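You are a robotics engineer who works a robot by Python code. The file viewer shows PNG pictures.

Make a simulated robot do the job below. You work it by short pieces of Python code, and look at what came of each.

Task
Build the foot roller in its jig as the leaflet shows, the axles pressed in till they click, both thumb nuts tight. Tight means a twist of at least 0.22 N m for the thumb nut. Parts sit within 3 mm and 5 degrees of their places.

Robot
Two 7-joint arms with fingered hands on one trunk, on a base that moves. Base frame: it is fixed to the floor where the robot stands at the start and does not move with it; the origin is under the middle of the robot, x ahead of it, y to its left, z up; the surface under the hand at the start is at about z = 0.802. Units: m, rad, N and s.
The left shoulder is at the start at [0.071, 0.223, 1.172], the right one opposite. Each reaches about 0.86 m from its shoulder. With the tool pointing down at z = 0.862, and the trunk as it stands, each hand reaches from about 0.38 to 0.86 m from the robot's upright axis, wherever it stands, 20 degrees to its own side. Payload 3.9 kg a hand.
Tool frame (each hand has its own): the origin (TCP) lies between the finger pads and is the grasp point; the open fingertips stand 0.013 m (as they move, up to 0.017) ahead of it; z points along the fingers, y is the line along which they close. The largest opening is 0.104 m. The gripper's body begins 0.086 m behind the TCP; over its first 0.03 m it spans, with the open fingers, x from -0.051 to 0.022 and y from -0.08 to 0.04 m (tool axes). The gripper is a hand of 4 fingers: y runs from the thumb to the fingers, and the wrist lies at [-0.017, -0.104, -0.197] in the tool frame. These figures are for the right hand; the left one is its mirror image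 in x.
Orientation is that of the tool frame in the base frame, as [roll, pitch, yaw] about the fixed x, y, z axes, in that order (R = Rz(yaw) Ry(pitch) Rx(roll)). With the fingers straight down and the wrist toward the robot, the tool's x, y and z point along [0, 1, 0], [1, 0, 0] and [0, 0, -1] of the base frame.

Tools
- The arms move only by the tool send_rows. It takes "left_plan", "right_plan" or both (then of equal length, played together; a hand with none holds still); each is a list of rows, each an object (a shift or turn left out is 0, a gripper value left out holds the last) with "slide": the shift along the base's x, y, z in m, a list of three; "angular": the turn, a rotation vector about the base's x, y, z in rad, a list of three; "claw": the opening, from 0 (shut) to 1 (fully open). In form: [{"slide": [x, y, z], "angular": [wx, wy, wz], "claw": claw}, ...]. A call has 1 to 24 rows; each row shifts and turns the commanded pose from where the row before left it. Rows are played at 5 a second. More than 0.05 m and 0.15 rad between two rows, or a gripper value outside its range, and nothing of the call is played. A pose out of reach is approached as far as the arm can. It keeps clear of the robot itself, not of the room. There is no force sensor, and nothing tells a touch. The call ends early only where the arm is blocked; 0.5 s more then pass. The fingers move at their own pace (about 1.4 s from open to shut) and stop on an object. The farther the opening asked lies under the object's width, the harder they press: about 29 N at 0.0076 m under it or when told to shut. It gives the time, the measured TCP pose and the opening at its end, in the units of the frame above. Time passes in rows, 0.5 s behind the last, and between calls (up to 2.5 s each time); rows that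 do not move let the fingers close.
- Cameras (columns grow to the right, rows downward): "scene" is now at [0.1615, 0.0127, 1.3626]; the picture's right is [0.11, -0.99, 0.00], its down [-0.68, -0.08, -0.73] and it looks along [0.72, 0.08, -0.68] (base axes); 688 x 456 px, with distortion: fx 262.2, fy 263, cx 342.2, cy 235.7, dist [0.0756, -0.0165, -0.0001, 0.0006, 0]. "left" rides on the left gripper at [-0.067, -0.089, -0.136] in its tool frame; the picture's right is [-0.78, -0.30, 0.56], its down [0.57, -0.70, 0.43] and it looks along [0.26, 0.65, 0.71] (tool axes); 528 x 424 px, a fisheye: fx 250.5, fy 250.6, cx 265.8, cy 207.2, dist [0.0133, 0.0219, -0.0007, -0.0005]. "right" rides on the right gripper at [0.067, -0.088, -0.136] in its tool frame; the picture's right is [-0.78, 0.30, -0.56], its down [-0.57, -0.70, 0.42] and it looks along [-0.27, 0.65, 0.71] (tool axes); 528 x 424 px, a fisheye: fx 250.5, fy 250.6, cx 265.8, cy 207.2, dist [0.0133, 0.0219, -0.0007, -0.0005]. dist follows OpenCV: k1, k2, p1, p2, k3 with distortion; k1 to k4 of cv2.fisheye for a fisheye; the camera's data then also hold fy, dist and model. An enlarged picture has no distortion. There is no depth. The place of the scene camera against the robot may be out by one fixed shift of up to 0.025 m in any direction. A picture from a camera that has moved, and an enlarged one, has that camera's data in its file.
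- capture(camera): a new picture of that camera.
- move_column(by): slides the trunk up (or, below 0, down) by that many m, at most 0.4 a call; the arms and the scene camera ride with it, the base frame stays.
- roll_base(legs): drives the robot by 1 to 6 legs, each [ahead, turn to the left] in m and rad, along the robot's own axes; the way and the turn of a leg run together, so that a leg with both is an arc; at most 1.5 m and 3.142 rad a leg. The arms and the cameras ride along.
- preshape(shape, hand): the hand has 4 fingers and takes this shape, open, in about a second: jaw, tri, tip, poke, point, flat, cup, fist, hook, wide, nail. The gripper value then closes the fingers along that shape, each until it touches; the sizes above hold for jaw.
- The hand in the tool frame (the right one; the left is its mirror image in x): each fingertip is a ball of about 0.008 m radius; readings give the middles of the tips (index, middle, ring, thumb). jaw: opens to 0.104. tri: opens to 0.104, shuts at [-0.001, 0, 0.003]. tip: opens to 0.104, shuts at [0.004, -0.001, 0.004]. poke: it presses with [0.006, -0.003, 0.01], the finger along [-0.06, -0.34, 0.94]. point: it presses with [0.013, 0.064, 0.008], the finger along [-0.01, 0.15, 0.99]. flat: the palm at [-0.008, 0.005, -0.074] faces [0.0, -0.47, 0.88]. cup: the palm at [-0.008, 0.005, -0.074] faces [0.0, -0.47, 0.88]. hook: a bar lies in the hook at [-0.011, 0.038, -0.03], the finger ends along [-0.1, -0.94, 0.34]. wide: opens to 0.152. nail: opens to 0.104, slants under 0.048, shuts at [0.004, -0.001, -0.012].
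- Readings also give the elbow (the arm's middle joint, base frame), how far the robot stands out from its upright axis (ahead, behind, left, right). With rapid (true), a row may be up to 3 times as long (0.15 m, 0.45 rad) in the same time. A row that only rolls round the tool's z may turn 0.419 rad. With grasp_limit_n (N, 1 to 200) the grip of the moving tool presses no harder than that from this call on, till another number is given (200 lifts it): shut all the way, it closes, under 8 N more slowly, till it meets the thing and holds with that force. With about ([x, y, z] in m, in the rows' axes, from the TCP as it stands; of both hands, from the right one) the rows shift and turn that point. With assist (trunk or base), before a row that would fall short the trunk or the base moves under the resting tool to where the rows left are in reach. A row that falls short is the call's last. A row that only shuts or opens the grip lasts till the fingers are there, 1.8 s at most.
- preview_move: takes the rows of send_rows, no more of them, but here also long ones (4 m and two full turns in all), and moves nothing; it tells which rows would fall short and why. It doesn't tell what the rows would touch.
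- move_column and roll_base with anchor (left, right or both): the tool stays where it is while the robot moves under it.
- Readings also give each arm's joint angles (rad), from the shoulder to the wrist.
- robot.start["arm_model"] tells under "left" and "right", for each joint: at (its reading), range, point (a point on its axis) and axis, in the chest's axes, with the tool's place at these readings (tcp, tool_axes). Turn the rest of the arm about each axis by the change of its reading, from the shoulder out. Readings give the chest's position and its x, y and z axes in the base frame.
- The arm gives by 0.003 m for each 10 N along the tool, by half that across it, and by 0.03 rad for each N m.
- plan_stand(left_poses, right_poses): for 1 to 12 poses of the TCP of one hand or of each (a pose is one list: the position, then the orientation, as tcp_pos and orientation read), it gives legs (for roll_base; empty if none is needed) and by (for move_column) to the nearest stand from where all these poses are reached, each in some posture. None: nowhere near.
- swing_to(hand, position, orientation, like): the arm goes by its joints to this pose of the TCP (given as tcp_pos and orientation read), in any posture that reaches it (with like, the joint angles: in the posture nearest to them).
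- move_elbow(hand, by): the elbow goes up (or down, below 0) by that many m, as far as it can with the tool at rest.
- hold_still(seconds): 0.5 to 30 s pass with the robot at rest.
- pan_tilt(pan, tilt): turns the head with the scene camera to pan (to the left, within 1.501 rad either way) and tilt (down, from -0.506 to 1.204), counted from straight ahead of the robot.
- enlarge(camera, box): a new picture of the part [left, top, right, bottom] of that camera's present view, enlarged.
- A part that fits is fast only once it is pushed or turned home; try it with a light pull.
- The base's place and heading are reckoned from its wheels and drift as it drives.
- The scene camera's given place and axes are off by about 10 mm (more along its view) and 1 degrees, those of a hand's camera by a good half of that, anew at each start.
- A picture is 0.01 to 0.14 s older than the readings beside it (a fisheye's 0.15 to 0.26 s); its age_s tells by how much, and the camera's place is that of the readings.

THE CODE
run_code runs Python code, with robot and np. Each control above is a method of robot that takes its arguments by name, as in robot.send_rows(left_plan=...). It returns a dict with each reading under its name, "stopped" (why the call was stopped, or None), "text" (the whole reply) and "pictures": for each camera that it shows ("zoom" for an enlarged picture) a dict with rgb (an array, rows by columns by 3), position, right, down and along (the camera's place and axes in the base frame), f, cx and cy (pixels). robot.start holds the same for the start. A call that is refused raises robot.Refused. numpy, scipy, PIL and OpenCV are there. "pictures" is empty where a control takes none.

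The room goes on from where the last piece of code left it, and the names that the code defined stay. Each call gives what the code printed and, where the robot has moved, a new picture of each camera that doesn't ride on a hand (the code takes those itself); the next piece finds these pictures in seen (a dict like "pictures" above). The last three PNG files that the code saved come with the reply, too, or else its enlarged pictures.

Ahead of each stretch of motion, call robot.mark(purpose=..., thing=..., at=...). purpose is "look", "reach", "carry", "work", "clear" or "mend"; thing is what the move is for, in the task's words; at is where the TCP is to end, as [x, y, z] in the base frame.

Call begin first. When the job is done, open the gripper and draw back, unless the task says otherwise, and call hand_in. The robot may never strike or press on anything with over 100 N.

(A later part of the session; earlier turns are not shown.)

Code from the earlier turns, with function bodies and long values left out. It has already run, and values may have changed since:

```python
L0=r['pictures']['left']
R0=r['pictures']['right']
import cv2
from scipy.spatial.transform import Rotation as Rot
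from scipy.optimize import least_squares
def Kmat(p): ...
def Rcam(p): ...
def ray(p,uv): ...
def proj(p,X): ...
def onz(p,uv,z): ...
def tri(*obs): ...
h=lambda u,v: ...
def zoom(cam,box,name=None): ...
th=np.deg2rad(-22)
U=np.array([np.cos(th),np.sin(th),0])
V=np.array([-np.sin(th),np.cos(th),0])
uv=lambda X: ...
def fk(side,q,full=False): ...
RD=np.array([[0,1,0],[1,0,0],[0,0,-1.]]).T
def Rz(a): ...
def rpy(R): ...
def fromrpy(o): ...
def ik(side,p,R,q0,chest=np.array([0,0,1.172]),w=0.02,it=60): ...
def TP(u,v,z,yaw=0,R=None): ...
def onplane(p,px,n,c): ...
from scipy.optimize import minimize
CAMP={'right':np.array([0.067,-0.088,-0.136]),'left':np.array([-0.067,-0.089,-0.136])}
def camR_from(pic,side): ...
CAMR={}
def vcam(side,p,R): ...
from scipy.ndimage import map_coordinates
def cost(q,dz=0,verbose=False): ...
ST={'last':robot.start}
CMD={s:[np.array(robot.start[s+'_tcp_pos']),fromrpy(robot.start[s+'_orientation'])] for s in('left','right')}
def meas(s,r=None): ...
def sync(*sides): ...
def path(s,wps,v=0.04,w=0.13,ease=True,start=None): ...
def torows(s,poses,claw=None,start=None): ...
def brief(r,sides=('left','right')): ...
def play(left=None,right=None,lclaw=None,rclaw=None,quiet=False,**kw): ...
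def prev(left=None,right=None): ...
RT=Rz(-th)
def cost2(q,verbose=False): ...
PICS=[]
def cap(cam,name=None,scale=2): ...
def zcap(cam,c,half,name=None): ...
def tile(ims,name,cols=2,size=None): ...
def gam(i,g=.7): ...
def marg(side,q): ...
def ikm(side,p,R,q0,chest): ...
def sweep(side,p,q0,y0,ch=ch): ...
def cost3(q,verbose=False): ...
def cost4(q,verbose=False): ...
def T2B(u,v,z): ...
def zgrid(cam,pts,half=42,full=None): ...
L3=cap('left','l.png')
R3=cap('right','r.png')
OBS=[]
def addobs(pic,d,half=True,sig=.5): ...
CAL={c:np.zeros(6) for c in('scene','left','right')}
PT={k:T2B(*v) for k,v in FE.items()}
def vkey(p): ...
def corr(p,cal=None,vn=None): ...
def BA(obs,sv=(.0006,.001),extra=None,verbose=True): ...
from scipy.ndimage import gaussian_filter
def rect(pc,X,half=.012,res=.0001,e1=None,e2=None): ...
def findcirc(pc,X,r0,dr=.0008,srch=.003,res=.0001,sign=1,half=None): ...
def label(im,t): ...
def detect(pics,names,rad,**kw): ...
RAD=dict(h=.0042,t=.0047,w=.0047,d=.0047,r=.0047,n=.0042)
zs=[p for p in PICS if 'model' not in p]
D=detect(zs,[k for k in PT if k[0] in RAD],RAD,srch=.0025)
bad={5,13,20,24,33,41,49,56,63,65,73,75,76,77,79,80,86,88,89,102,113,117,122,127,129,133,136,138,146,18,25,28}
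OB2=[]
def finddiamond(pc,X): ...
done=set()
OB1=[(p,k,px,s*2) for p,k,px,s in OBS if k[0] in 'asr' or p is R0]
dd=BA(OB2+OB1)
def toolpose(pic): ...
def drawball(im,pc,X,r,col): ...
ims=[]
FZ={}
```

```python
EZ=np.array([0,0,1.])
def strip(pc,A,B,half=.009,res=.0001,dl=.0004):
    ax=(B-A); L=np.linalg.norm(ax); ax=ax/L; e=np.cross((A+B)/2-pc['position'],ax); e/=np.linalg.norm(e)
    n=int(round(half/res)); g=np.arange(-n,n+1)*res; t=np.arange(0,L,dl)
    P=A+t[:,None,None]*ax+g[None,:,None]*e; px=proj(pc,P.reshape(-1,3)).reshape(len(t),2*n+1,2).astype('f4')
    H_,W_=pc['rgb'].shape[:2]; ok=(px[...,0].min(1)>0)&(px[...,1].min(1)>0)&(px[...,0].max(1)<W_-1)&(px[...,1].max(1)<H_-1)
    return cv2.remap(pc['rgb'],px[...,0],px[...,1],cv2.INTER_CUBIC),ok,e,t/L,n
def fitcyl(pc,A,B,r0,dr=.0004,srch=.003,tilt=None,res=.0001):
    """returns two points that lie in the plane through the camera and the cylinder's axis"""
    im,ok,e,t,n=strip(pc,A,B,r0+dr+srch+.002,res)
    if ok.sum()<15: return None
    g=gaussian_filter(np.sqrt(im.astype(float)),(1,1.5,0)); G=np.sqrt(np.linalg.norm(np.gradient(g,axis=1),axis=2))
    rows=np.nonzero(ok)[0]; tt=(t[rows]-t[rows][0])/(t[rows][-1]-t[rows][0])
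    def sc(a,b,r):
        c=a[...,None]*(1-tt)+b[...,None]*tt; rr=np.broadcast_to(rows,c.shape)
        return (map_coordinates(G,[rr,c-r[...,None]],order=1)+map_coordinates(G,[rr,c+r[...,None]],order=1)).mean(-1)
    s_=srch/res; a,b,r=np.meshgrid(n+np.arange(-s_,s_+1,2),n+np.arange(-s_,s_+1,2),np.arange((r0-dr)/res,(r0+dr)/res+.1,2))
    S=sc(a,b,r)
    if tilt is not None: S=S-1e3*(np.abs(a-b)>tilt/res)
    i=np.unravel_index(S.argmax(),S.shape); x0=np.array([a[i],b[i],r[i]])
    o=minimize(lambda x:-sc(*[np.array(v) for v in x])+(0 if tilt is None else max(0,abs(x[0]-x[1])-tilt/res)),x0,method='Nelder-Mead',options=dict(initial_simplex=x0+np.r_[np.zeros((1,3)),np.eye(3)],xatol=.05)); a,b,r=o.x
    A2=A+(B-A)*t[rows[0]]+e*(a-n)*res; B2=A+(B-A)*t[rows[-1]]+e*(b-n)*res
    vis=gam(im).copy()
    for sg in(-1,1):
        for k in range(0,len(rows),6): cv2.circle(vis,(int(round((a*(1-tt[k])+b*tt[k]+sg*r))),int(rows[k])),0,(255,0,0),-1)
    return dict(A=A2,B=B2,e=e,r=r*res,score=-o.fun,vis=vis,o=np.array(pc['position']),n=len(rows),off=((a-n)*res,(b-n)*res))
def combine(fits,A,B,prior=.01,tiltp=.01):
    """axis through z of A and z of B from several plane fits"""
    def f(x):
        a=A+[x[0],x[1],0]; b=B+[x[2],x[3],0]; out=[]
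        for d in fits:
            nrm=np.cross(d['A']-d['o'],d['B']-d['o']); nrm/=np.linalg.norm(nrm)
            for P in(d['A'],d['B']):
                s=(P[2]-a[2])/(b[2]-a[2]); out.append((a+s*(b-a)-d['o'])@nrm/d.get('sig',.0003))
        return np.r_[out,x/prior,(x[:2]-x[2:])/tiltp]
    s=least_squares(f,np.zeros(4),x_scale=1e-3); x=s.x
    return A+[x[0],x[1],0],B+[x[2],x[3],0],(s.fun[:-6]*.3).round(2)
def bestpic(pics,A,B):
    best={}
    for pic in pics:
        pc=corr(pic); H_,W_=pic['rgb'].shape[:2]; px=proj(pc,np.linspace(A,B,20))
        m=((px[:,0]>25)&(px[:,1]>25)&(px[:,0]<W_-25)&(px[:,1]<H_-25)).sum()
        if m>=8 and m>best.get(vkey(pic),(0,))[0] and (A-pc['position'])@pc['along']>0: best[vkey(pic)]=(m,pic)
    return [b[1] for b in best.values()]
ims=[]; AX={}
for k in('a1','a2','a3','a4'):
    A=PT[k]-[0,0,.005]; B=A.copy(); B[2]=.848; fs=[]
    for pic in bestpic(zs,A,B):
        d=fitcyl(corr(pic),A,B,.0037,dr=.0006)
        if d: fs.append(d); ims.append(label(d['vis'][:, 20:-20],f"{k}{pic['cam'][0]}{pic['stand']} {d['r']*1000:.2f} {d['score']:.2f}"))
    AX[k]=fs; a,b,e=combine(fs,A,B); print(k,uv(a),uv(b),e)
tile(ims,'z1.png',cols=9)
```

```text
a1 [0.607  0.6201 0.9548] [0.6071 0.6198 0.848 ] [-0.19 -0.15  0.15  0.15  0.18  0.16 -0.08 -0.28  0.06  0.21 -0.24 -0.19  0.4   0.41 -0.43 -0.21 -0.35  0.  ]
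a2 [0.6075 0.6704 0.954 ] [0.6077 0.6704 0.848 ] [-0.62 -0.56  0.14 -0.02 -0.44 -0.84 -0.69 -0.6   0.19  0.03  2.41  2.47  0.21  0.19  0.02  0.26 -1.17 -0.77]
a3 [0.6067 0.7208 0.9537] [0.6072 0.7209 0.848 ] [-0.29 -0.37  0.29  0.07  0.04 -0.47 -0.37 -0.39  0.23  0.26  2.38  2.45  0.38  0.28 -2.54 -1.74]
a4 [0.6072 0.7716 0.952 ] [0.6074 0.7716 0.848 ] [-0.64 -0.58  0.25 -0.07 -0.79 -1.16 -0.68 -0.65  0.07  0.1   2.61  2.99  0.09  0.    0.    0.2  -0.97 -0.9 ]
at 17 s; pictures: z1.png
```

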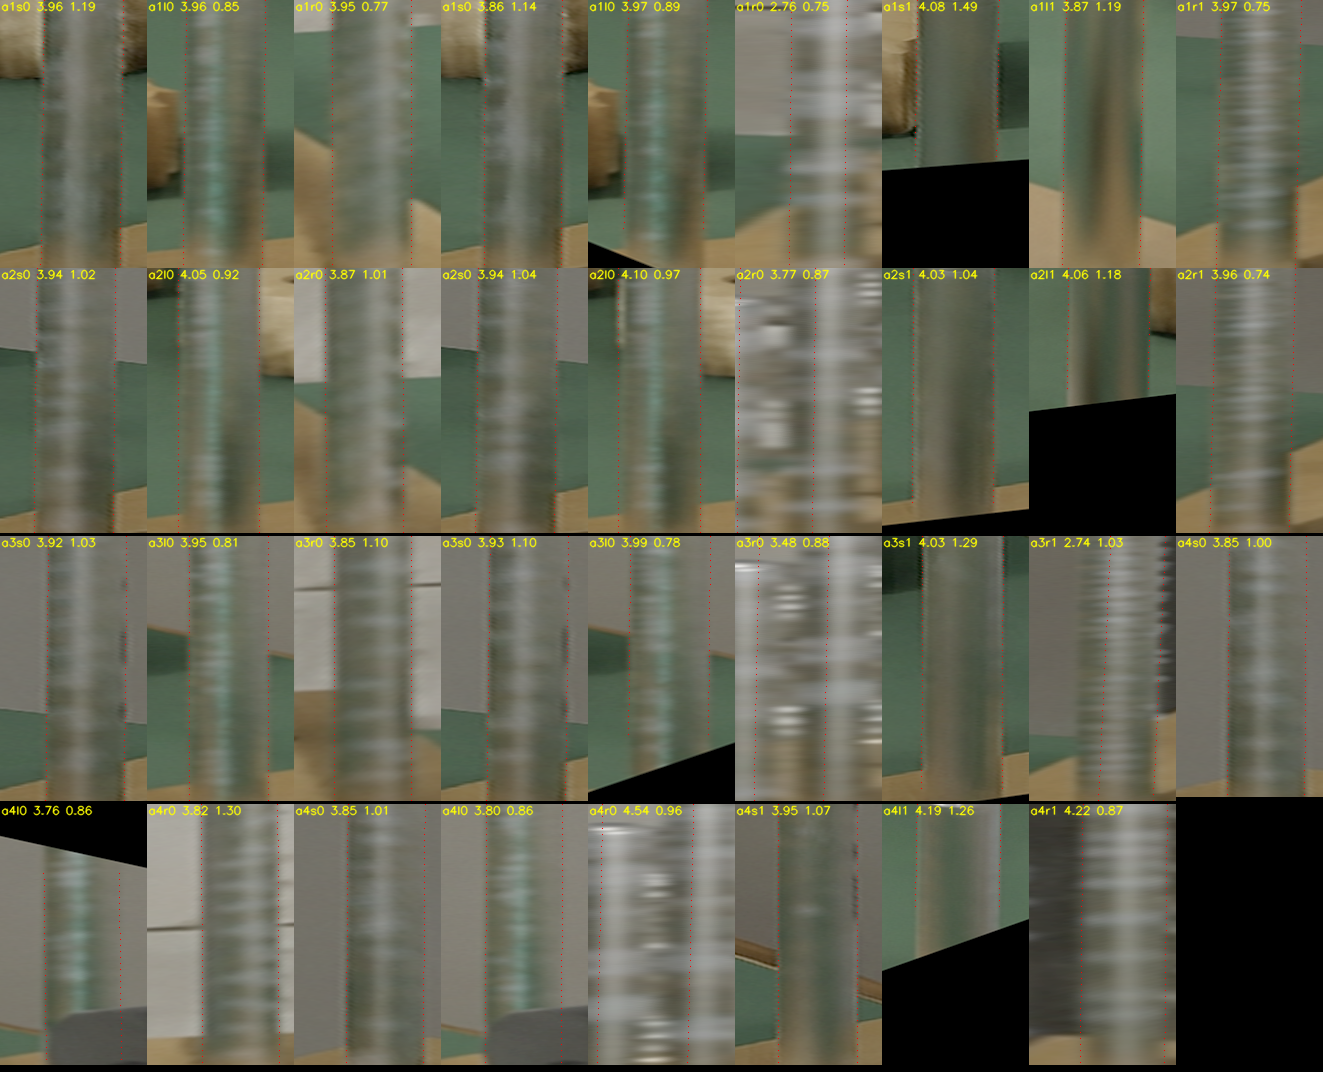

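```python
def RY(y): return Rz(th+np.deg2rad(y))@RD
def prevl(side,wps,show=True):
    p,R=CMD[side]; rows=[]
    for q,Q in wps:
        rows.append({'slide':(q-p).tolist(),'angular':Rot.from_matrix(Q@R.T).as_rotvec().tolist()}); p,R=q,Q
    t=robot.preview_move(**{side+'_plan':rows})['text'].split('\n')[0]
    if show: print(t)
    return t
ch=np.array([.05,.45,1.172])
for hk in('h1','h2','h4'):
  for y in(0,-20,-40,-60,-80):
    u_,v_,_=uv(PT[hk]); print(hk,y,end=': ')
    prevl('left',[(T2B(.607,.77,1.0),RY(0)),(T2B(.607,.77,.94),RY(0)),(T2B(.607,.77,1.0),RY(0)),(T2B(.53,v_+.05,1.0),RY(y)),(T2B(u_,v_,.98),RY(y)),(T2B(u_,v_,.935),RY(y)),(T2B(u_,v_,1.03),RY(y))])
```

```text
h1 0: every row is in reach
h1 -20: every row is in reach
h1 -40: every row is in reach
h1 -60: every row is in reach
h1 -80: every row is in reach
h2 0: every row is in reach
h2 -20: every row is in reach
h2 -40: every row is in reach
h2 -60: every row is in reach
h2 -80: every row is in reach
h4 0: every row is in reach
h4 -20: every row is in reach
h4 -40: every row is in reach
h4 -60: every row is in reach
h4 -80: every row is in reach
at 17 s; pictures: scene
```

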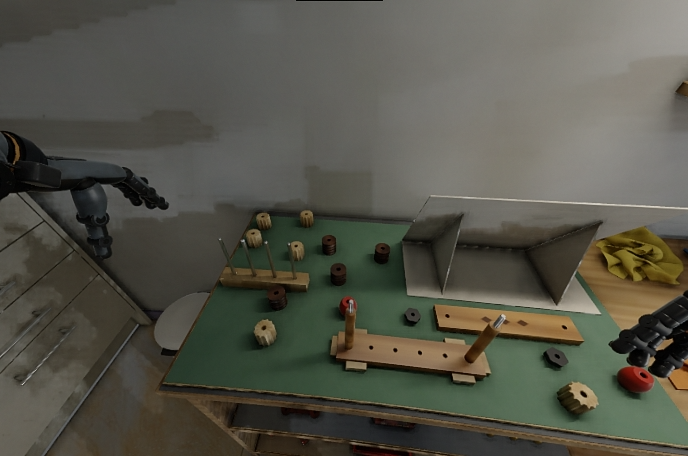

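```python
YA=-25
for k,v in zip(('a1','a2','a3','a4'),(.620,.6701,.7203,.7706)): PT[k]=T2B(.6073,v,.959)
tgt=PT['a4'].copy(); tgt[2]=.992
robot.mark(purpose='reach',thing='axle',at=[tgt[0],tgt[1],.94])
r=robot.preshape(shape='tri',hand='left'); ST['last']=r; print(r['left_fingertips'],r['left_opening'])
pp=path('left',[(tgt+[0,0,.02]-.01*U,RY(YA)),(tgt,None)])
r=play(left=pp,lclaw=.3); print(r['left_fingertips'])
L4=cap('left','l.png')
for p in PICS: p.setdefault('stand',1)
print((toolpose(L4)[0]-CMD['left'][0])*1000)
```

```text
[[-0.0119, 0.0593, 0.0035], [0.0108, 0.0605, 0.0039], [0.0295, -0.0068, -0.0519], [0.0004, -0.0603, 0.0015]] 0.1039
left p [0.8508 0.4875 0.9915] d [-1.   0.5 -0.5] dR [3. 1. 4.] open 0.0338 q [0.271, 0.984, 0.01, 2.072, 1.103, -1.44, 0.112]
t 19.6 stopped None chest [0.2164, 0.4035, 1.1732]
[[-0.0094, 0.0229, 0.0048], [0.0111, 0.0236, 0.0043], [0.0298, -0.0069, -0.0536], [0.0002, -0.0269, 0.0034]]
[-2.0363 -0.4443 -0.0323]
at 20 s; pictures: scene, l.png
```

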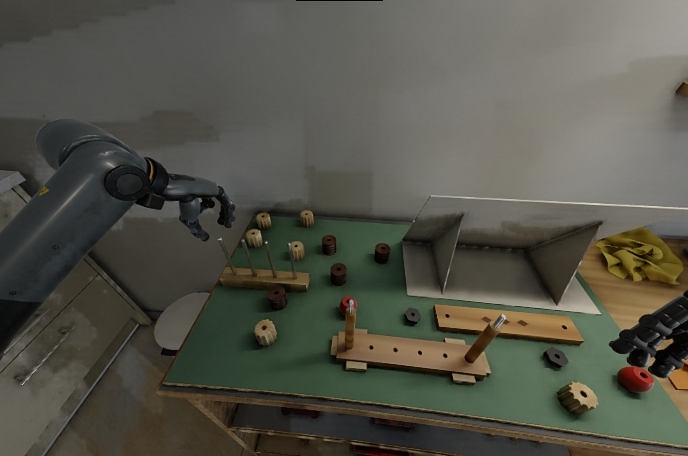

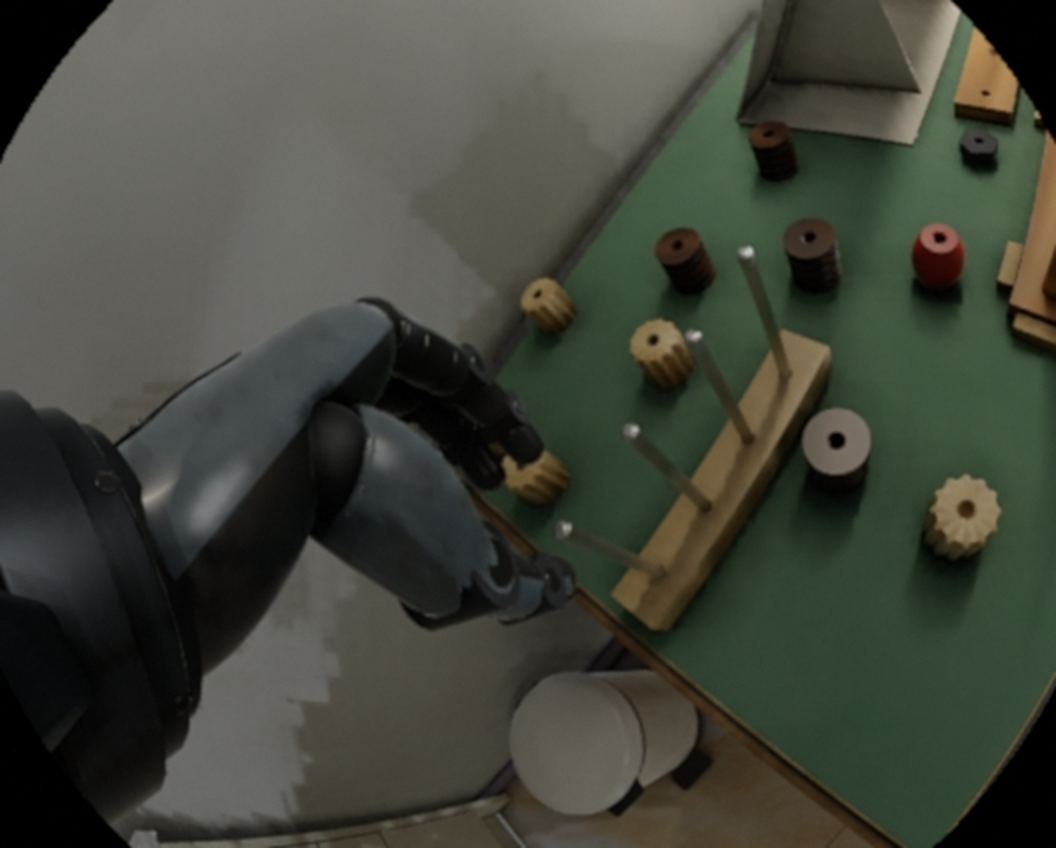

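```python
def addview(cam,names,full=None,half=42,show=None,**kw):
    g=zgrid(cam,[PT[k] for k in names],half=half,full=full)
    for p in PICS: p.setdefault('stand',1)
    Dn=detect(g,[k for k in names if k[0] in RAD],RAD,**kw)
    if show and Dn: tile([label(cv2.resize(d['vis'],(130,130),interpolation=cv2.INTER_AREA),f"{i} {d['k']} {d['r']*1000:.1f} {d['score']:.2f}") for i,d in enumerate(Dn)],show,cols=8)
    for d in Dn: print(d['k'],((d['X']-PT[d['k']])@RT.T*1000)[:2].round(1),round(d['r']*1000,1),round(d['score'],2),end=' | ')
    print(); return g,Dn
g,Dn=addview('left',['w1','w4','w5','d1','d2','d3','d4','r1','n1','t1','a1','a2','a3','a4'],full=L4,show='z1.png')
zS=zcap('scene',(205,212),38); zL=zcap('left',(278,255),42)
im=gam(zL,.6).copy(); p,R=toolpose(zL)
for t in np.array(ST['last']['left_fingertips'])@R.T+p: drawball(im,corr(zL),t,.008,(0,255,0))
drawball(im,corr(zL),PT['a4'],.004,(255,0,0))
im2=gam(zS,.6).copy()
for t in np.array(ST['last']['left_fingertips'])@R.T+p: drawball(im2,corr(zS),t,.008,(0,255,0))
drawball(im2,corr(zS),PT['a4'],.004,(255,0,0))
tile([im,im2],'z2.png')
```

```text
w1 [1.  1.1] 5.3 0.94 | w4 [1.7 1.1] 4.3 1.28 | w5 [1.5 1.2] 4.5 1.43 | d1 [1. 1.] 5.2 1.46 | d2 [1.2 1.8] 4.4 1.44 | d3 [1.3 1.5] 4.4 1.31 | d4 [2.7 2.4] 5.2 0.82 | r1 [1.3 2.4] 4.3 1.5 | n1 [1.1 2.7] 3.9 1.42 | t1 [1.  2.8] 4.0 1.13 |
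at 20 s; pictures: z1.png, z2.png
```

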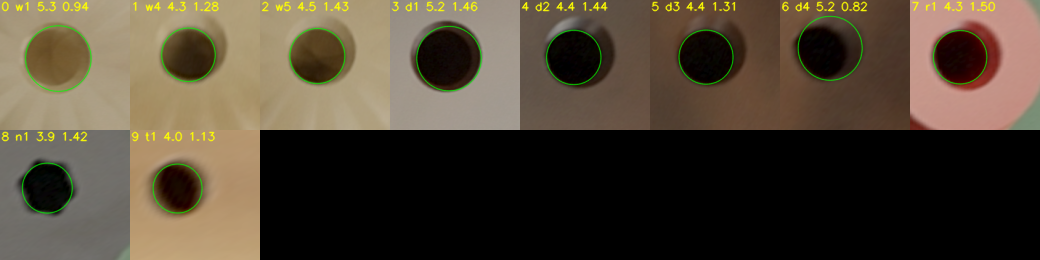

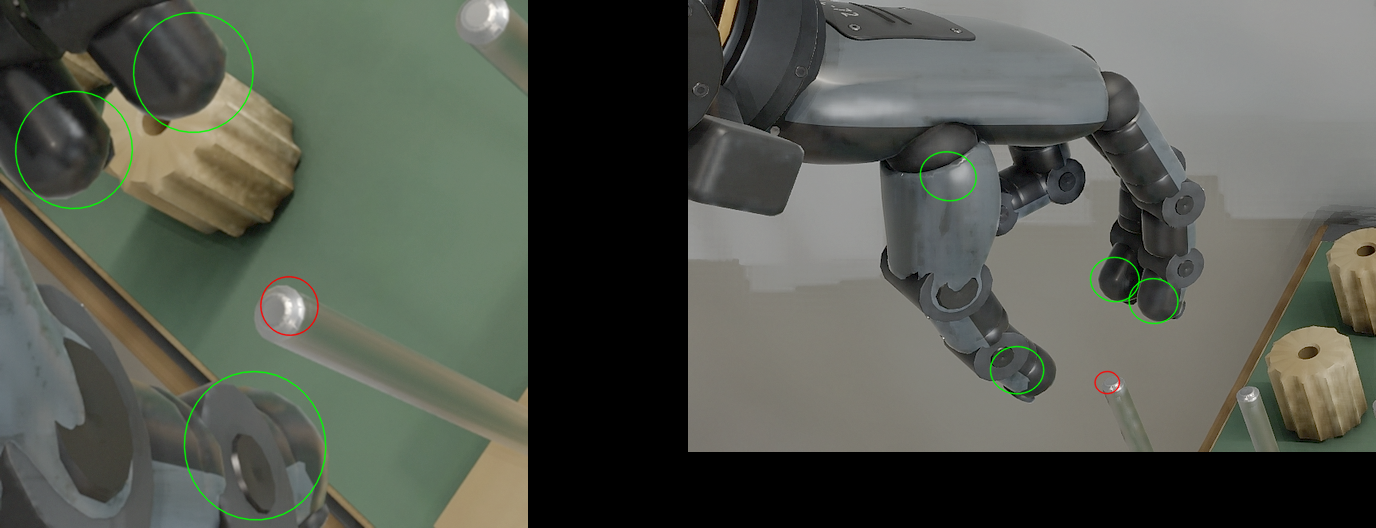

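```python
CAMP={'right':np.array([.067,-.0885,-.136]),'left':np.array([-.067,-.0885,-.136])}
Mx=np.diag([-1,1,1.]); Rs_=[]
seenv=set()
for p in PICS+[R0,L0]:
    if p['cam']!='scene' and (p['cam'],tuple(np.round(p['position'],3))) not in seenv:
        seenv.add((p['cam'],tuple(np.round(p['position'],3)))); Q=meas(p['cam'],p['state'])[1].T@Rcam(p)
        Rs_.append(Q if p['cam']=='right' else Mx@Q@Mx)
Qm=Rot.from_matrix(Rs_).mean().as_matrix(); print([(Rot.from_matrix(q@Qm.T).as_rotvec()*1000).round(1) for q in Rs_])
CAMR={'right':Qm,'left':Mx@Qm@Mx}
for d in Dn:
    if d['k'] not in('d4','w1','d1'): OB2.append((d['pic'],d['k'],d['px'],.9 if d['k'][0] in 'wdr' else .6))
OB2+=[(zL,'a4',np.array([277,310.]),1.5),(zL,'a3',np.array([477,17.]),1.5),(zS,'a4',np.array([1112-688,382.]),1.),(zS,'a3',np.array([1248-688,393.]),1.)]
TIPO=[]
def tipobs(pic,side,j,px,sig,handpic=None):
    hp=handpic or pic; p,R=toolpose(hp); TIPO.append((pic,hp,np.array(pic['state'][side+'_fingertips'][j]),np.array(px,float),sig))
tipobs(zL,'left',0,(174,72),6); tipobs(zL,'left',1,(59,149),6)
tipobs(FZ[('left',0)],'left',1,(143,362),6); tipobs(FZ[('right',0)],'right',1,(388,893-528),6)
tipobs(FZ[('left',0)],'left',0,(263,272),8); tipobs(FZ[('right',0)],'right',0,(268,799-528),8)
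tipobs(zS,'left',0,(1157-688,301),4,zL); tipobs(zS,'left',1,(1118-688,279),4,zL)
def extra(cal,P):
    out=[]
    for pic,hp,t,px,sg in TIPO:
        p,R=toolpose(hp); out+=list((proj(corr(pic,cal,{}),p+R@t)-px)/sg)
    return np.array(out)
OB1=[o for o in OB1 if o[1] not in('a3','a4') or o[0] is L3]
dd=BA(OB2+OB1,extra=extra); print(extra(CAL,PT).round(1))
print([(p['cam'],p['stand'],k,e.round(1).tolist()) for p,k,e in dd if np.linalg.norm(e)>2.5])
for k in sorted(PT): print(k,uv(PT[k]),end=' ')
p,R=toolpose(zL); pc=corr(zL); pc0=corr(zL,vn={})
print('\na4 in tool',R.T@(PT['a4']-p), 'cam-cmd',(p-CMD['left'][0])*1000,Rot.from_matrix(R@CMD['left'][1].T).as_rotvec()*1000)
```

```text
[array([-1.3, -0.2,  1.6]), array([-0.2,  0.1, -0.4]), array([-1.8, -1.2, -0.6]), array([ 0.7,  1.5, -0.4]), array([2.1, 0.6, 0.7]), array([ 1.2,  0.6, -1.6]), array([-0.7, -1.5,  0.7])]
cost 52.821589437884576 n 546
scene [ 2.3 -6.   9.4 -3.  10.2 -6. ] +- [1.1 1.  1.1 1.5 1.5 1.6]
left [  0.5  -1.8 -10.7  -9.4   5.5   0.7] +- [0.6 0.6 1.3 1.8 1.5 1.5]
right [  1.7   0.8  -9.4   5.1 -10.   -0.3] +- [0.7 0.6 1.  1.1 1.5 1.5]
drift [0.0017 0.0034 0.0068]
   left [0.3781 0.3167 1.2021] [ 0.1  0.1  0.  -0.1  0.   0.1]
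   left [0.3781 0.3168 1.2021] [-0.4  0.2 -0.3 -0.2 -0.4 -0. ]
   left [0.3782 0.3167 1.202 ] [-0.5  0.4  0.4 -0.5 -0.3  0.3]
   left [0.6876 0.5553 1.203 ] [-0.  -0.1  0.3  0.4 -0.3  0.4]
   left [0.7403 0.5052 1.1283] [ 0.3 -0.6 -0.5  0.2  0.7 -0.7]
   right [ 0.3504 -0.3177  1.2505] [-0.2 -0.6 -0.1  0.9 -0.6  1.8]
   right [ 0.4113 -0.007   1.2055] [-0.4  0.3  0.1 -0.5 -0.4 -0.2]
   right [ 0.4205 -0.0235  1.2483] [ 0.7  0.2 -0.3 -0.7  1.   0.9]
   right [ 0.7477 -0.2638  1.3311] [ 0.1  0.3  0.2  0.3 -0.2 -2.5]
   scene [0.1612 0.0128 1.3628] [ 0.9  0.1  0.  -0.2  1.6  0. ]
   scene [0.1614 0.0126 1.3615] [ 0.8  0.1  0.1 -0.2  1.6 -0. ]
   scene [0.1615 0.0127 1.3626] [ 0.2 -0.  -0.  -0.   0.3 -0. ]
   scene [0.3698 0.355  1.3628] [-0.2  0.2 -0.1 -0.3 -0.4 -0.2]
   scene [0.37   0.3544 1.3627] [-1.1 -0.2  0.3  0.5 -2.1  0.1]
[ 1.1  0.5  0.5  0.4 -0.1 -1.   0.  -0.4 -0.4 -0.2 -0.4  0.1 -1.1 -0.3 -1.  -0.2]
[('scene', 0, 'd1', [-2.0, 1.9])]
a1 [0.6071 0.6191 0.9604] a2 [0.6059 0.6692 0.9596] a3 [0.609  0.7196 0.9562] a4 [0.6081 0.7704 0.9567] d1 [0.553  0.6483 0.8525] d2 [0.636  0.5154 0.8531] d3 [0.736  0.5536 0.8531] d4 [0.7176 0.4059 0.8558] g1 [0.5534 0.183  0.8318] g2 [0.554  0.147  0.8321] g3 [0.5548 0.1111 0.8319] h1 [0.4628 0.4291 0.8305] h2 [0.4632 0.3811 0.8307] h3 [0.4637 0.3331 0.8309] h4 [0.4642 0.2851 0.8312] n1 [0.5462 0.3385 0.831 ] n2 [0.4918 0.0737 0.8314] r1 [0.5472 0.4834 0.8532] r2 [ 0.4655 -0.0371  0.8544] sL [0.4628 0.4736 0.9851] sR [0.464  0.2404 0.9879] t1 [0.5519 0.2639 0.8312] t2 [0.5566 0.0301 0.8315] w1 [0.4693 0.6488 0.8525] w2 [0.7391 0.7697 0.8522] w3 [0.8153 0.7669 0.8523] w4 [0.8418 0.6385 0.853 ] w5 [0.7036 0.6389 0.8527] w6 [0.4203 0.0791 0.854 ] 
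a4 in tool [0.002  0.0024 0.0353] cam-cmd [-2.3737 -0.1885 -0.012 ] [3.0695 2.3304 1.9576]
at 20 s; pictures: none, as the robot has not moved
```

```python
def resync(pic):
    s=pic['cam']; p,R=toolpose(pic); d=(p-CMD[s][0])*1000; dr=Rot.from_matrix(R@CMD[s][1].T).as_rotvec()*1000
    CMD[s]=[p,R]; return d.round(1),dr.round(1)
print(resync(zL))
GA=np.array([.0015,.001,0])
tgt=PT['a4']-RY(YA)@GA; tgt[2]=.943
robot.mark(purpose='reach',thing='axle',at=tgt.tolist())
pp=path('left',[(tgt,RY(YA))],v=.02)
n=len(pp); pp=pp+[pp[-1]]
r=play(left=pp,lclaw=[.3]*(n-1)+[.22,0]); print(r['left_fingertips'])
def zl(X,half=42,cam='left',name=None):
    f=cap(cam); H_,W_=f['rgb'].shape[:2]; c=np.clip(proj(corr(f),X),half,[W_-half,H_-half]); z=zcap(cam,c,half,name); z['stand']=1; return z
z1=zl(tgt-[0,0,.01]); z2=zl(tgt-[0,0,.01],38,'scene')
tile([gam(z1,.6),gam(z2,.6)],'z1.png'); print((toolpose(z1)[0]-CMD['left'][0])*1000)
```

```text
(array([-2.4, -0.2, -0. ]), array([3.1, 2.3, 2. ]))
left p [0.8501 0.4874 0.9409] d [-0.5  1.2 -2.1] dR [-1. -5. -8.] open 0.0009 q [0.19, 0.944, -0.037, 2.053, 1.031, -1.339, 0.061]
t 22.5 stopped None chest [0.2148, 0.4051, 1.172]
[[-0.0068, 0.0036, 0.0019], [0.0115, -0.0004, -0.0006], [0.0292, -0.0074, -0.059], [0.0001, -0.0022, 0.0005]]
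[-2.9677  1.5624 -1.8927]
at 22 s; pictures: scene, z1.png
```

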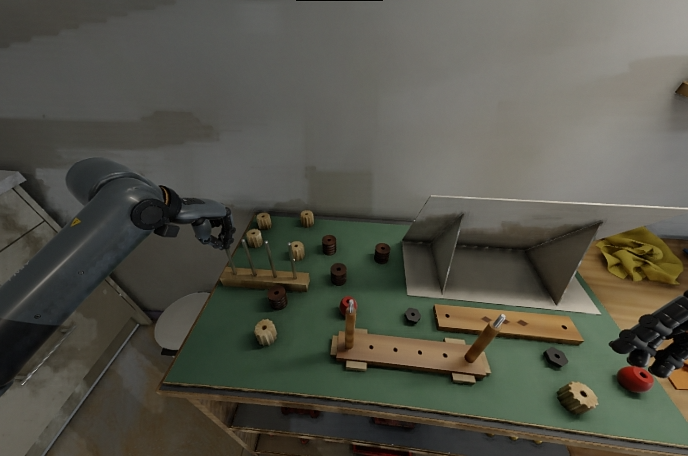

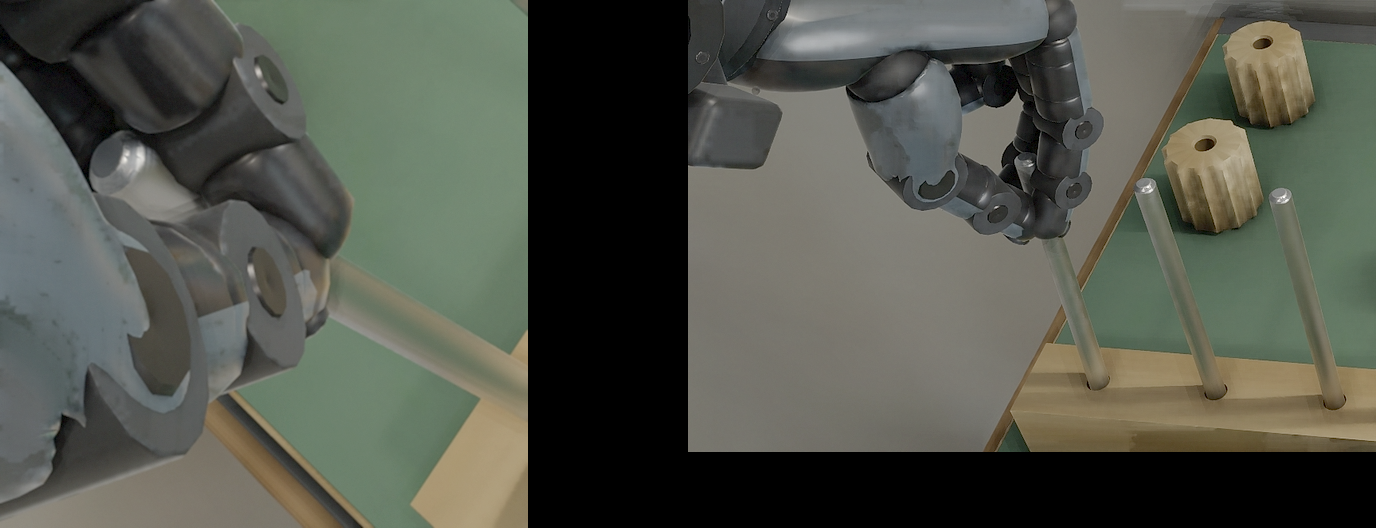

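```python
print(z2['position'],zS['position'],z2['along'],zS['along'])
z3=zl(tgt-[0,0,.03],42,'right'); z4=zl(tgt-[0,0,.07],42,'left'); 
top,e=tri((corr(z1),(117,158)),(corr(z2),(1025-688,159))); p,R=toolpose(z1); print('top',uv(top),e,R.T@(top-p))
A=PT['a4'].copy(); A[2]=.92; B=A.copy(); B[2]=.85; fs=[fitcyl(corr(z),A,B,.004,dr=.0002,srch=.004) for z in(z2,z3,z4)]
a,b,e=combine([f for f in fs if f],A,B); print(uv(a),uv(b),e,R.T@(a-p),R.T@(b-p))
print(Rot.from_matrix(R@CMD['left'][1].T).as_rotvec()*1000)
im=gam(z2,.6).copy(); im1=gam(z1,.6).copy()
for t in np.array(ST['last']['left_fingertips'])@R.T+p: drawball(im,corr(z2),t,.0065,(0,255,0)); drawball(im1,corr(z1),t,.0065,(0,255,0))
tile([cv2.resize(im[100:300,240:440],(528,528),interpolation=cv2.INTER_CUBIC),im1,gam(z3,.6),gam(z4,.6)],'z1.png')
```

```text
[0.3692 0.3552 1.3628] [0.3698 0.355  1.3628] [ 0.7018 -0.2    -0.6837] [ 0.7015 -0.2001 -0.684 ]
top [0.6189 0.7696 0.9537] [0.0008, 0.0008] [ 0.0066  0.0142 -0.0126]
[0.605  0.7663 0.92  ] [0.6063 0.7695 0.85  ] [ 3.87  2.44 -1.89 -1.19 -2.62 -1.66] [-0.0025  0.0031  0.0211] [0.0007 0.0029 0.0911]
[ 2.0472 -2.2521 -5.1983]
at 22 s; pictures: z1.png
```

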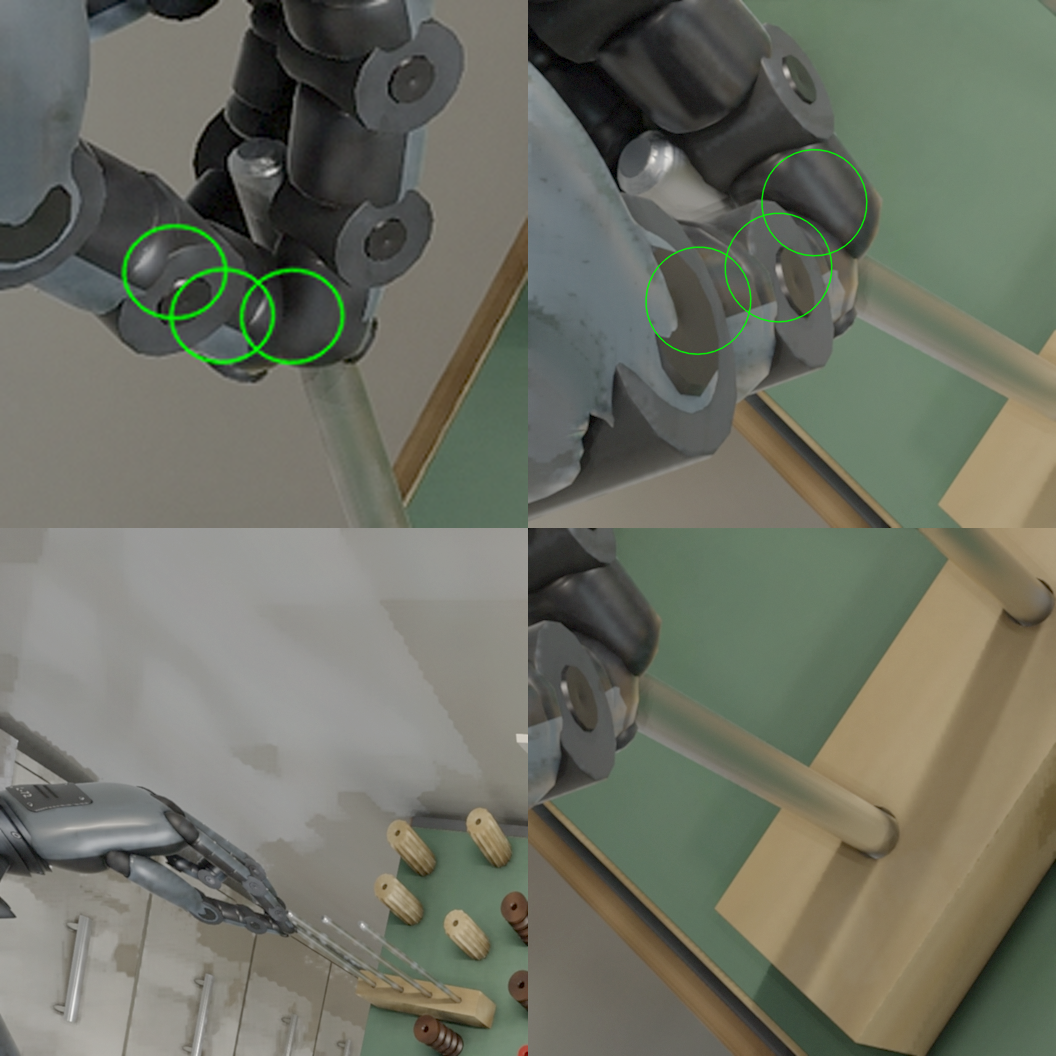

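```python
robot.mark(purpose='mend',thing='axle',at=tgt.tolist())
r=robot.hold_still(seconds=.5); ST['last']=r; brief(r,('left',)); print(r['left_fingertips'])
pp=[tuple(CMD['left'])]*3
r=play(left=pp,lclaw=[.1,.2,.3]); print(r['left_fingertips'])
z1=zl(tgt-[0,0,.01]); z2=zl(tgt-[0,0,.03],38,'scene')
tile([gam(z1,.6),gam(z2,.6)],'z1.png'); print((toolpose(z1)[0]-CMD['left'][0])*1000,Rot.from_matrix(toolpose(z1)[1]@CMD['left'][1].T).as_rotvec()*1000,z2['position'])
```

```text
left p [0.8487 0.4899 0.9414] d [-1.9  3.7 -1.6] dR [ 1. -3. -8.] open 0.0 q [0.19, 0.944, -0.035, 2.054, 1.033, -1.34, 0.061]
t 23.0 stopped None chest [0.2146, 0.4052, 1.172]
[[-0.0065, 0.0014, 0.0018], [0.0108, -0.0018, -0.0015], [0.0294, -0.0061, -0.0629], [0.0004, -0.0012, 0.0001]]
left p [0.8514 0.4869 0.944 ] d [0.8 0.7 1. ] dR [-1. -6. -9.] open 0.0295 q [0.194, 0.944, -0.035, 2.053, 1.031, -1.337, 0.061]
t 24.9 stopped None chest [0.2156, 0.4043, 1.1728]
[[-0.0092, 0.0233, 0.004], [0.0113, 0.0231, 0.0039], [0.0298, -0.0073, -0.0541], [0.0003, -0.0241, 0.003]]
[0.9609 0.4665 0.8926] [-0.4246 -6.2373 -5.7335] [0.3698 0.3547 1.3627]
at 25 s; pictures: scene, z1.png
```

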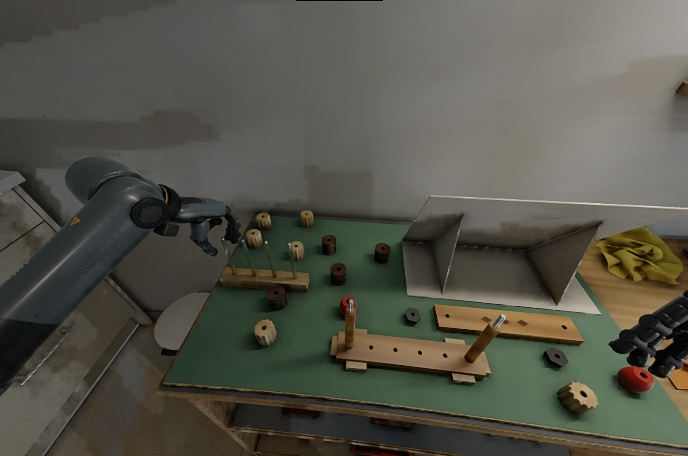

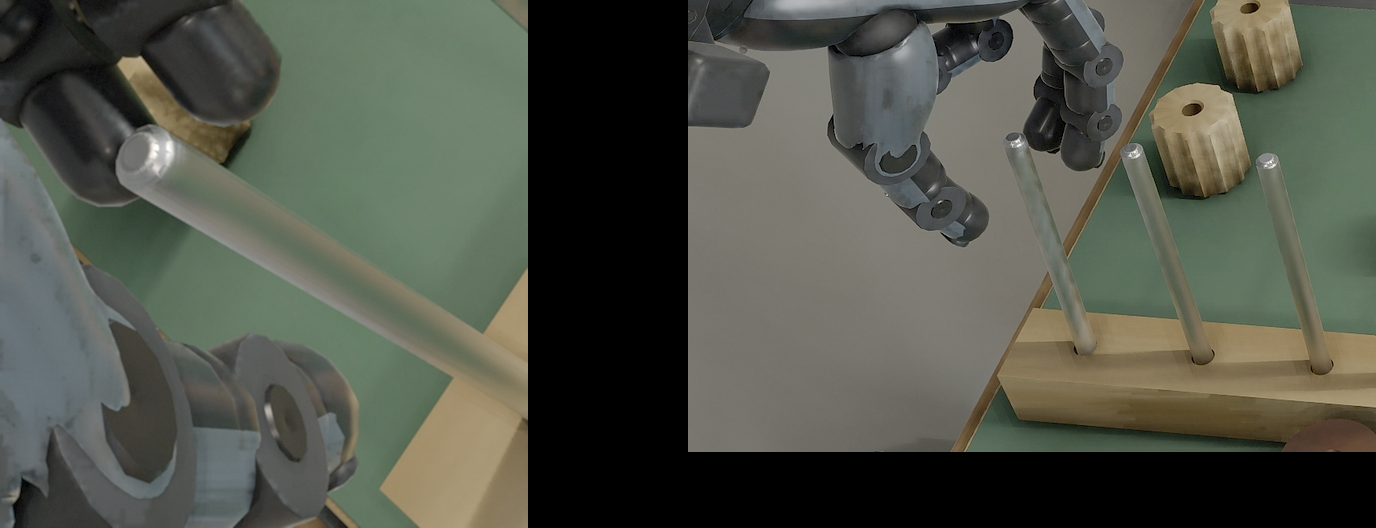

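```python
top,e=tri((corr(z1),(141,161)),(corr(z2),(1016-688,140))); p,R=toolpose(z1); print('top',uv(top),e,R.T@(top-p))
A=PT['a4'].copy(); A[2]=.945; B=A.copy(); B[2]=.85; fs=[fitcyl(corr(z),A,B,.004,dr=.0002,srch=.005) for z in(z1,z2)]
a,b,e=combine([f for f in fs if f],A,B); print(uv(a),uv(b),e,R.T@(a-p),R.T@(b-p))
im=gam(z2,.6).copy(); im1=gam(z1,.6).copy()
for t in np.array(ST['last']['left_fingertips'])@R.T+p: drawball(im,corr(z2),t,.0065,(0,255,0)); drawball(im1,corr(z1),t,.0065,(0,255,0))
tile([cv2.resize(im[60:260,230:430],(528,528),interpolation=cv2.INTER_CUBIC),im1]+[f['vis'] for f in fs],'z1.png')
```

```text
top [0.6167 0.7681 0.9496] [0.0007, 0.0007] [ 0.0021  0.0094 -0.0057]
[0.6132 0.7672 0.945 ] [0.6123 0.771  0.85  ] [-0.   -0.01  0.01  0.01] [-0.0002  0.0066 -0.0011] [0.0024 0.0038 0.0939]
at 25 s; pictures: z1.png
```

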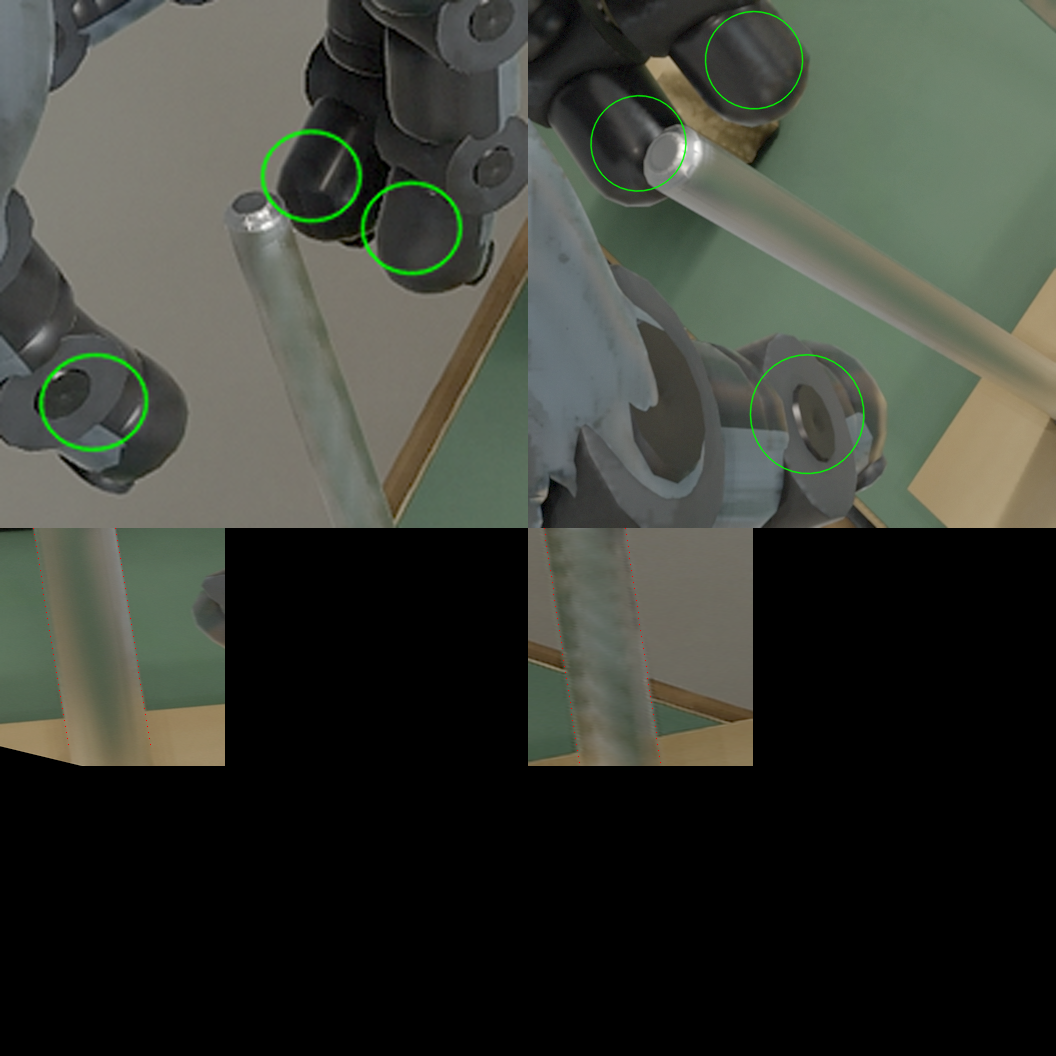

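```python
t_=onz(corr(z1),(141,161),.957); print(uv(t_),R.T@(t_-p))
print(resync(z1))
robot.mark(purpose='mend',thing='axle',at=tgt.tolist())
pp=[(tgt,RY(YA))]*2
r=play(left=pp,lclaw=[.22,0],grasp_limit_n=6); print(r['left_fingertips'])
z1=zl(tgt-[0,0,.01]); z2=zl(tgt-[0,0,.03],38,'scene')
tile([gam(z1,.6),gam(z2,.6)],'z1.png'); print((toolpose(z1)[0]-CMD['left'][0])*1000,Rot.from_matrix(toolpose(z1)[1]@CMD['left'][1].T).as_rotvec()*1000,z2['position'])
```

```text
[0.6108 0.767  0.957 ] [-0.0014  0.0046 -0.0131]
(array([1. , 0.5, 0.9]), array([-0.4, -6.2, -5.7]))
left p [0.8498 0.4871 0.9415] d [-0.8  0.9 -1.5] dR [1. 1. 4.] open 0.0025 q [0.197, 0.944, -0.04, 2.053, 1.028, -1.344, 0.075]
t 26.8 stopped None chest [0.2158, 0.4044, 1.1728]
[[-0.0069, 0.0083, 0.0038], [0.0116, 0.0059, 0.0035], [0.0301, -0.007, -0.055], [0.0016, -0.0099, 0.0024]]
[-1.0389  1.2668 -0.6364] [2.8983 4.4199 2.0045] [0.3701 0.3547 1.3627]
at 27 s; pictures: scene, z1.png
```

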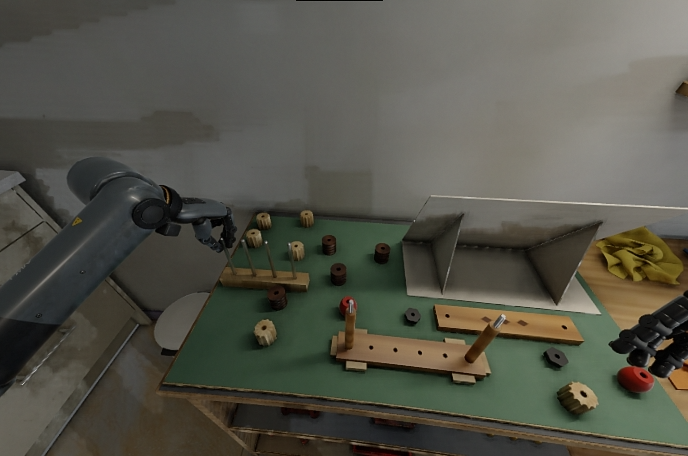

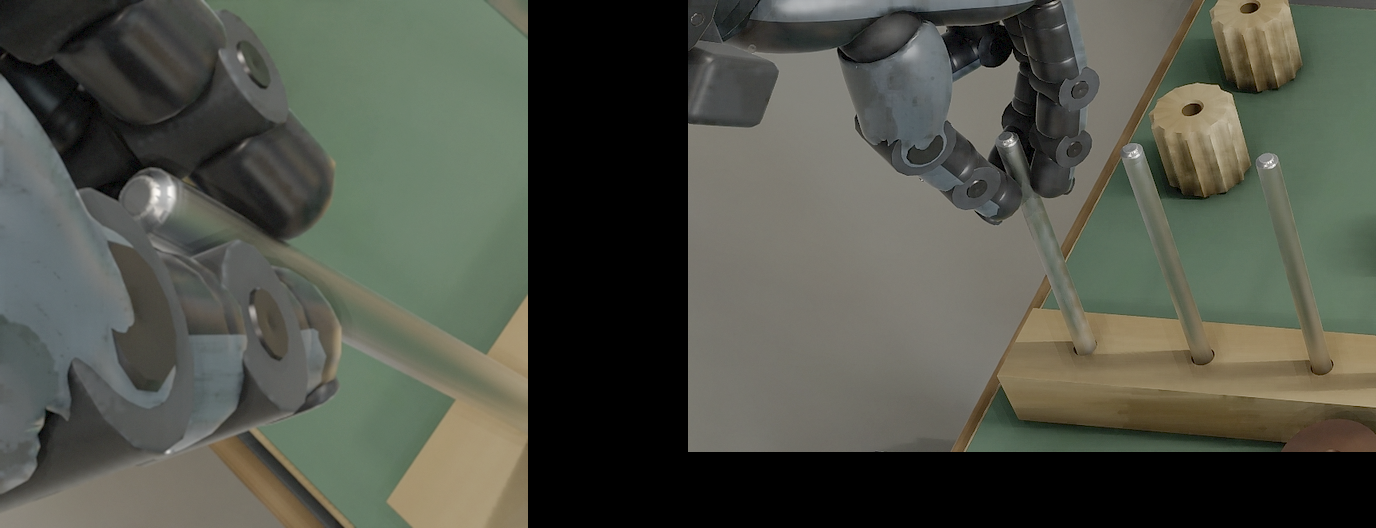

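```python
hv=PT['h4']-RY(YA)@GA; hv[2]=.975
robot.mark(purpose='carry',thing='axle',at=hv.tolist())
pp=[(tgt+[0,0,dz],RY(YA)) for dz in(.006,.016,.03,.05,.07)]
r=play(left=pp); print(r['left_fingertips'])
z1=zl(CMD['left'][0]-[0,0,.07],48); z2=zl(CMD['left'][0]-[0,0,.07],38,'scene'); z3=zl(CMD['left'][0]-[0,0,.07],42,'right')
tile([gam(z1,.6),gam(z2,.6),gam(z3,.6)],'z1.png'); print((toolpose(z1)[0]-CMD['left'][0])*1000,Rot.from_matrix(toolpose(z1)[1]@CMD['left'][1].T).as_rotvec()*1000,z2['position'])
```

```text
left p [0.8494 0.4869 1.0123] d [-1.2  0.7 -0.7] dR [-0.  3.  4.] open 0.0004 q [0.312, 1.004, 0.024, 2.07, 1.136, -1.475, 0.127]
t 28.3 stopped None chest [0.2156, 0.4043, 1.1728]
[[-0.0069, 0.0083, 0.0038], [0.0108, 0.0036, 0.0023], [0.0298, -0.0048, -0.0641], [0.0007, -0.0089, 0.0014]]
[-1.9881  0.6456  0.2003] [1.1383 3.4661 3.0912] [0.3699 0.3546 1.3627]
at 28 s; pictures: scene, z1.png
```

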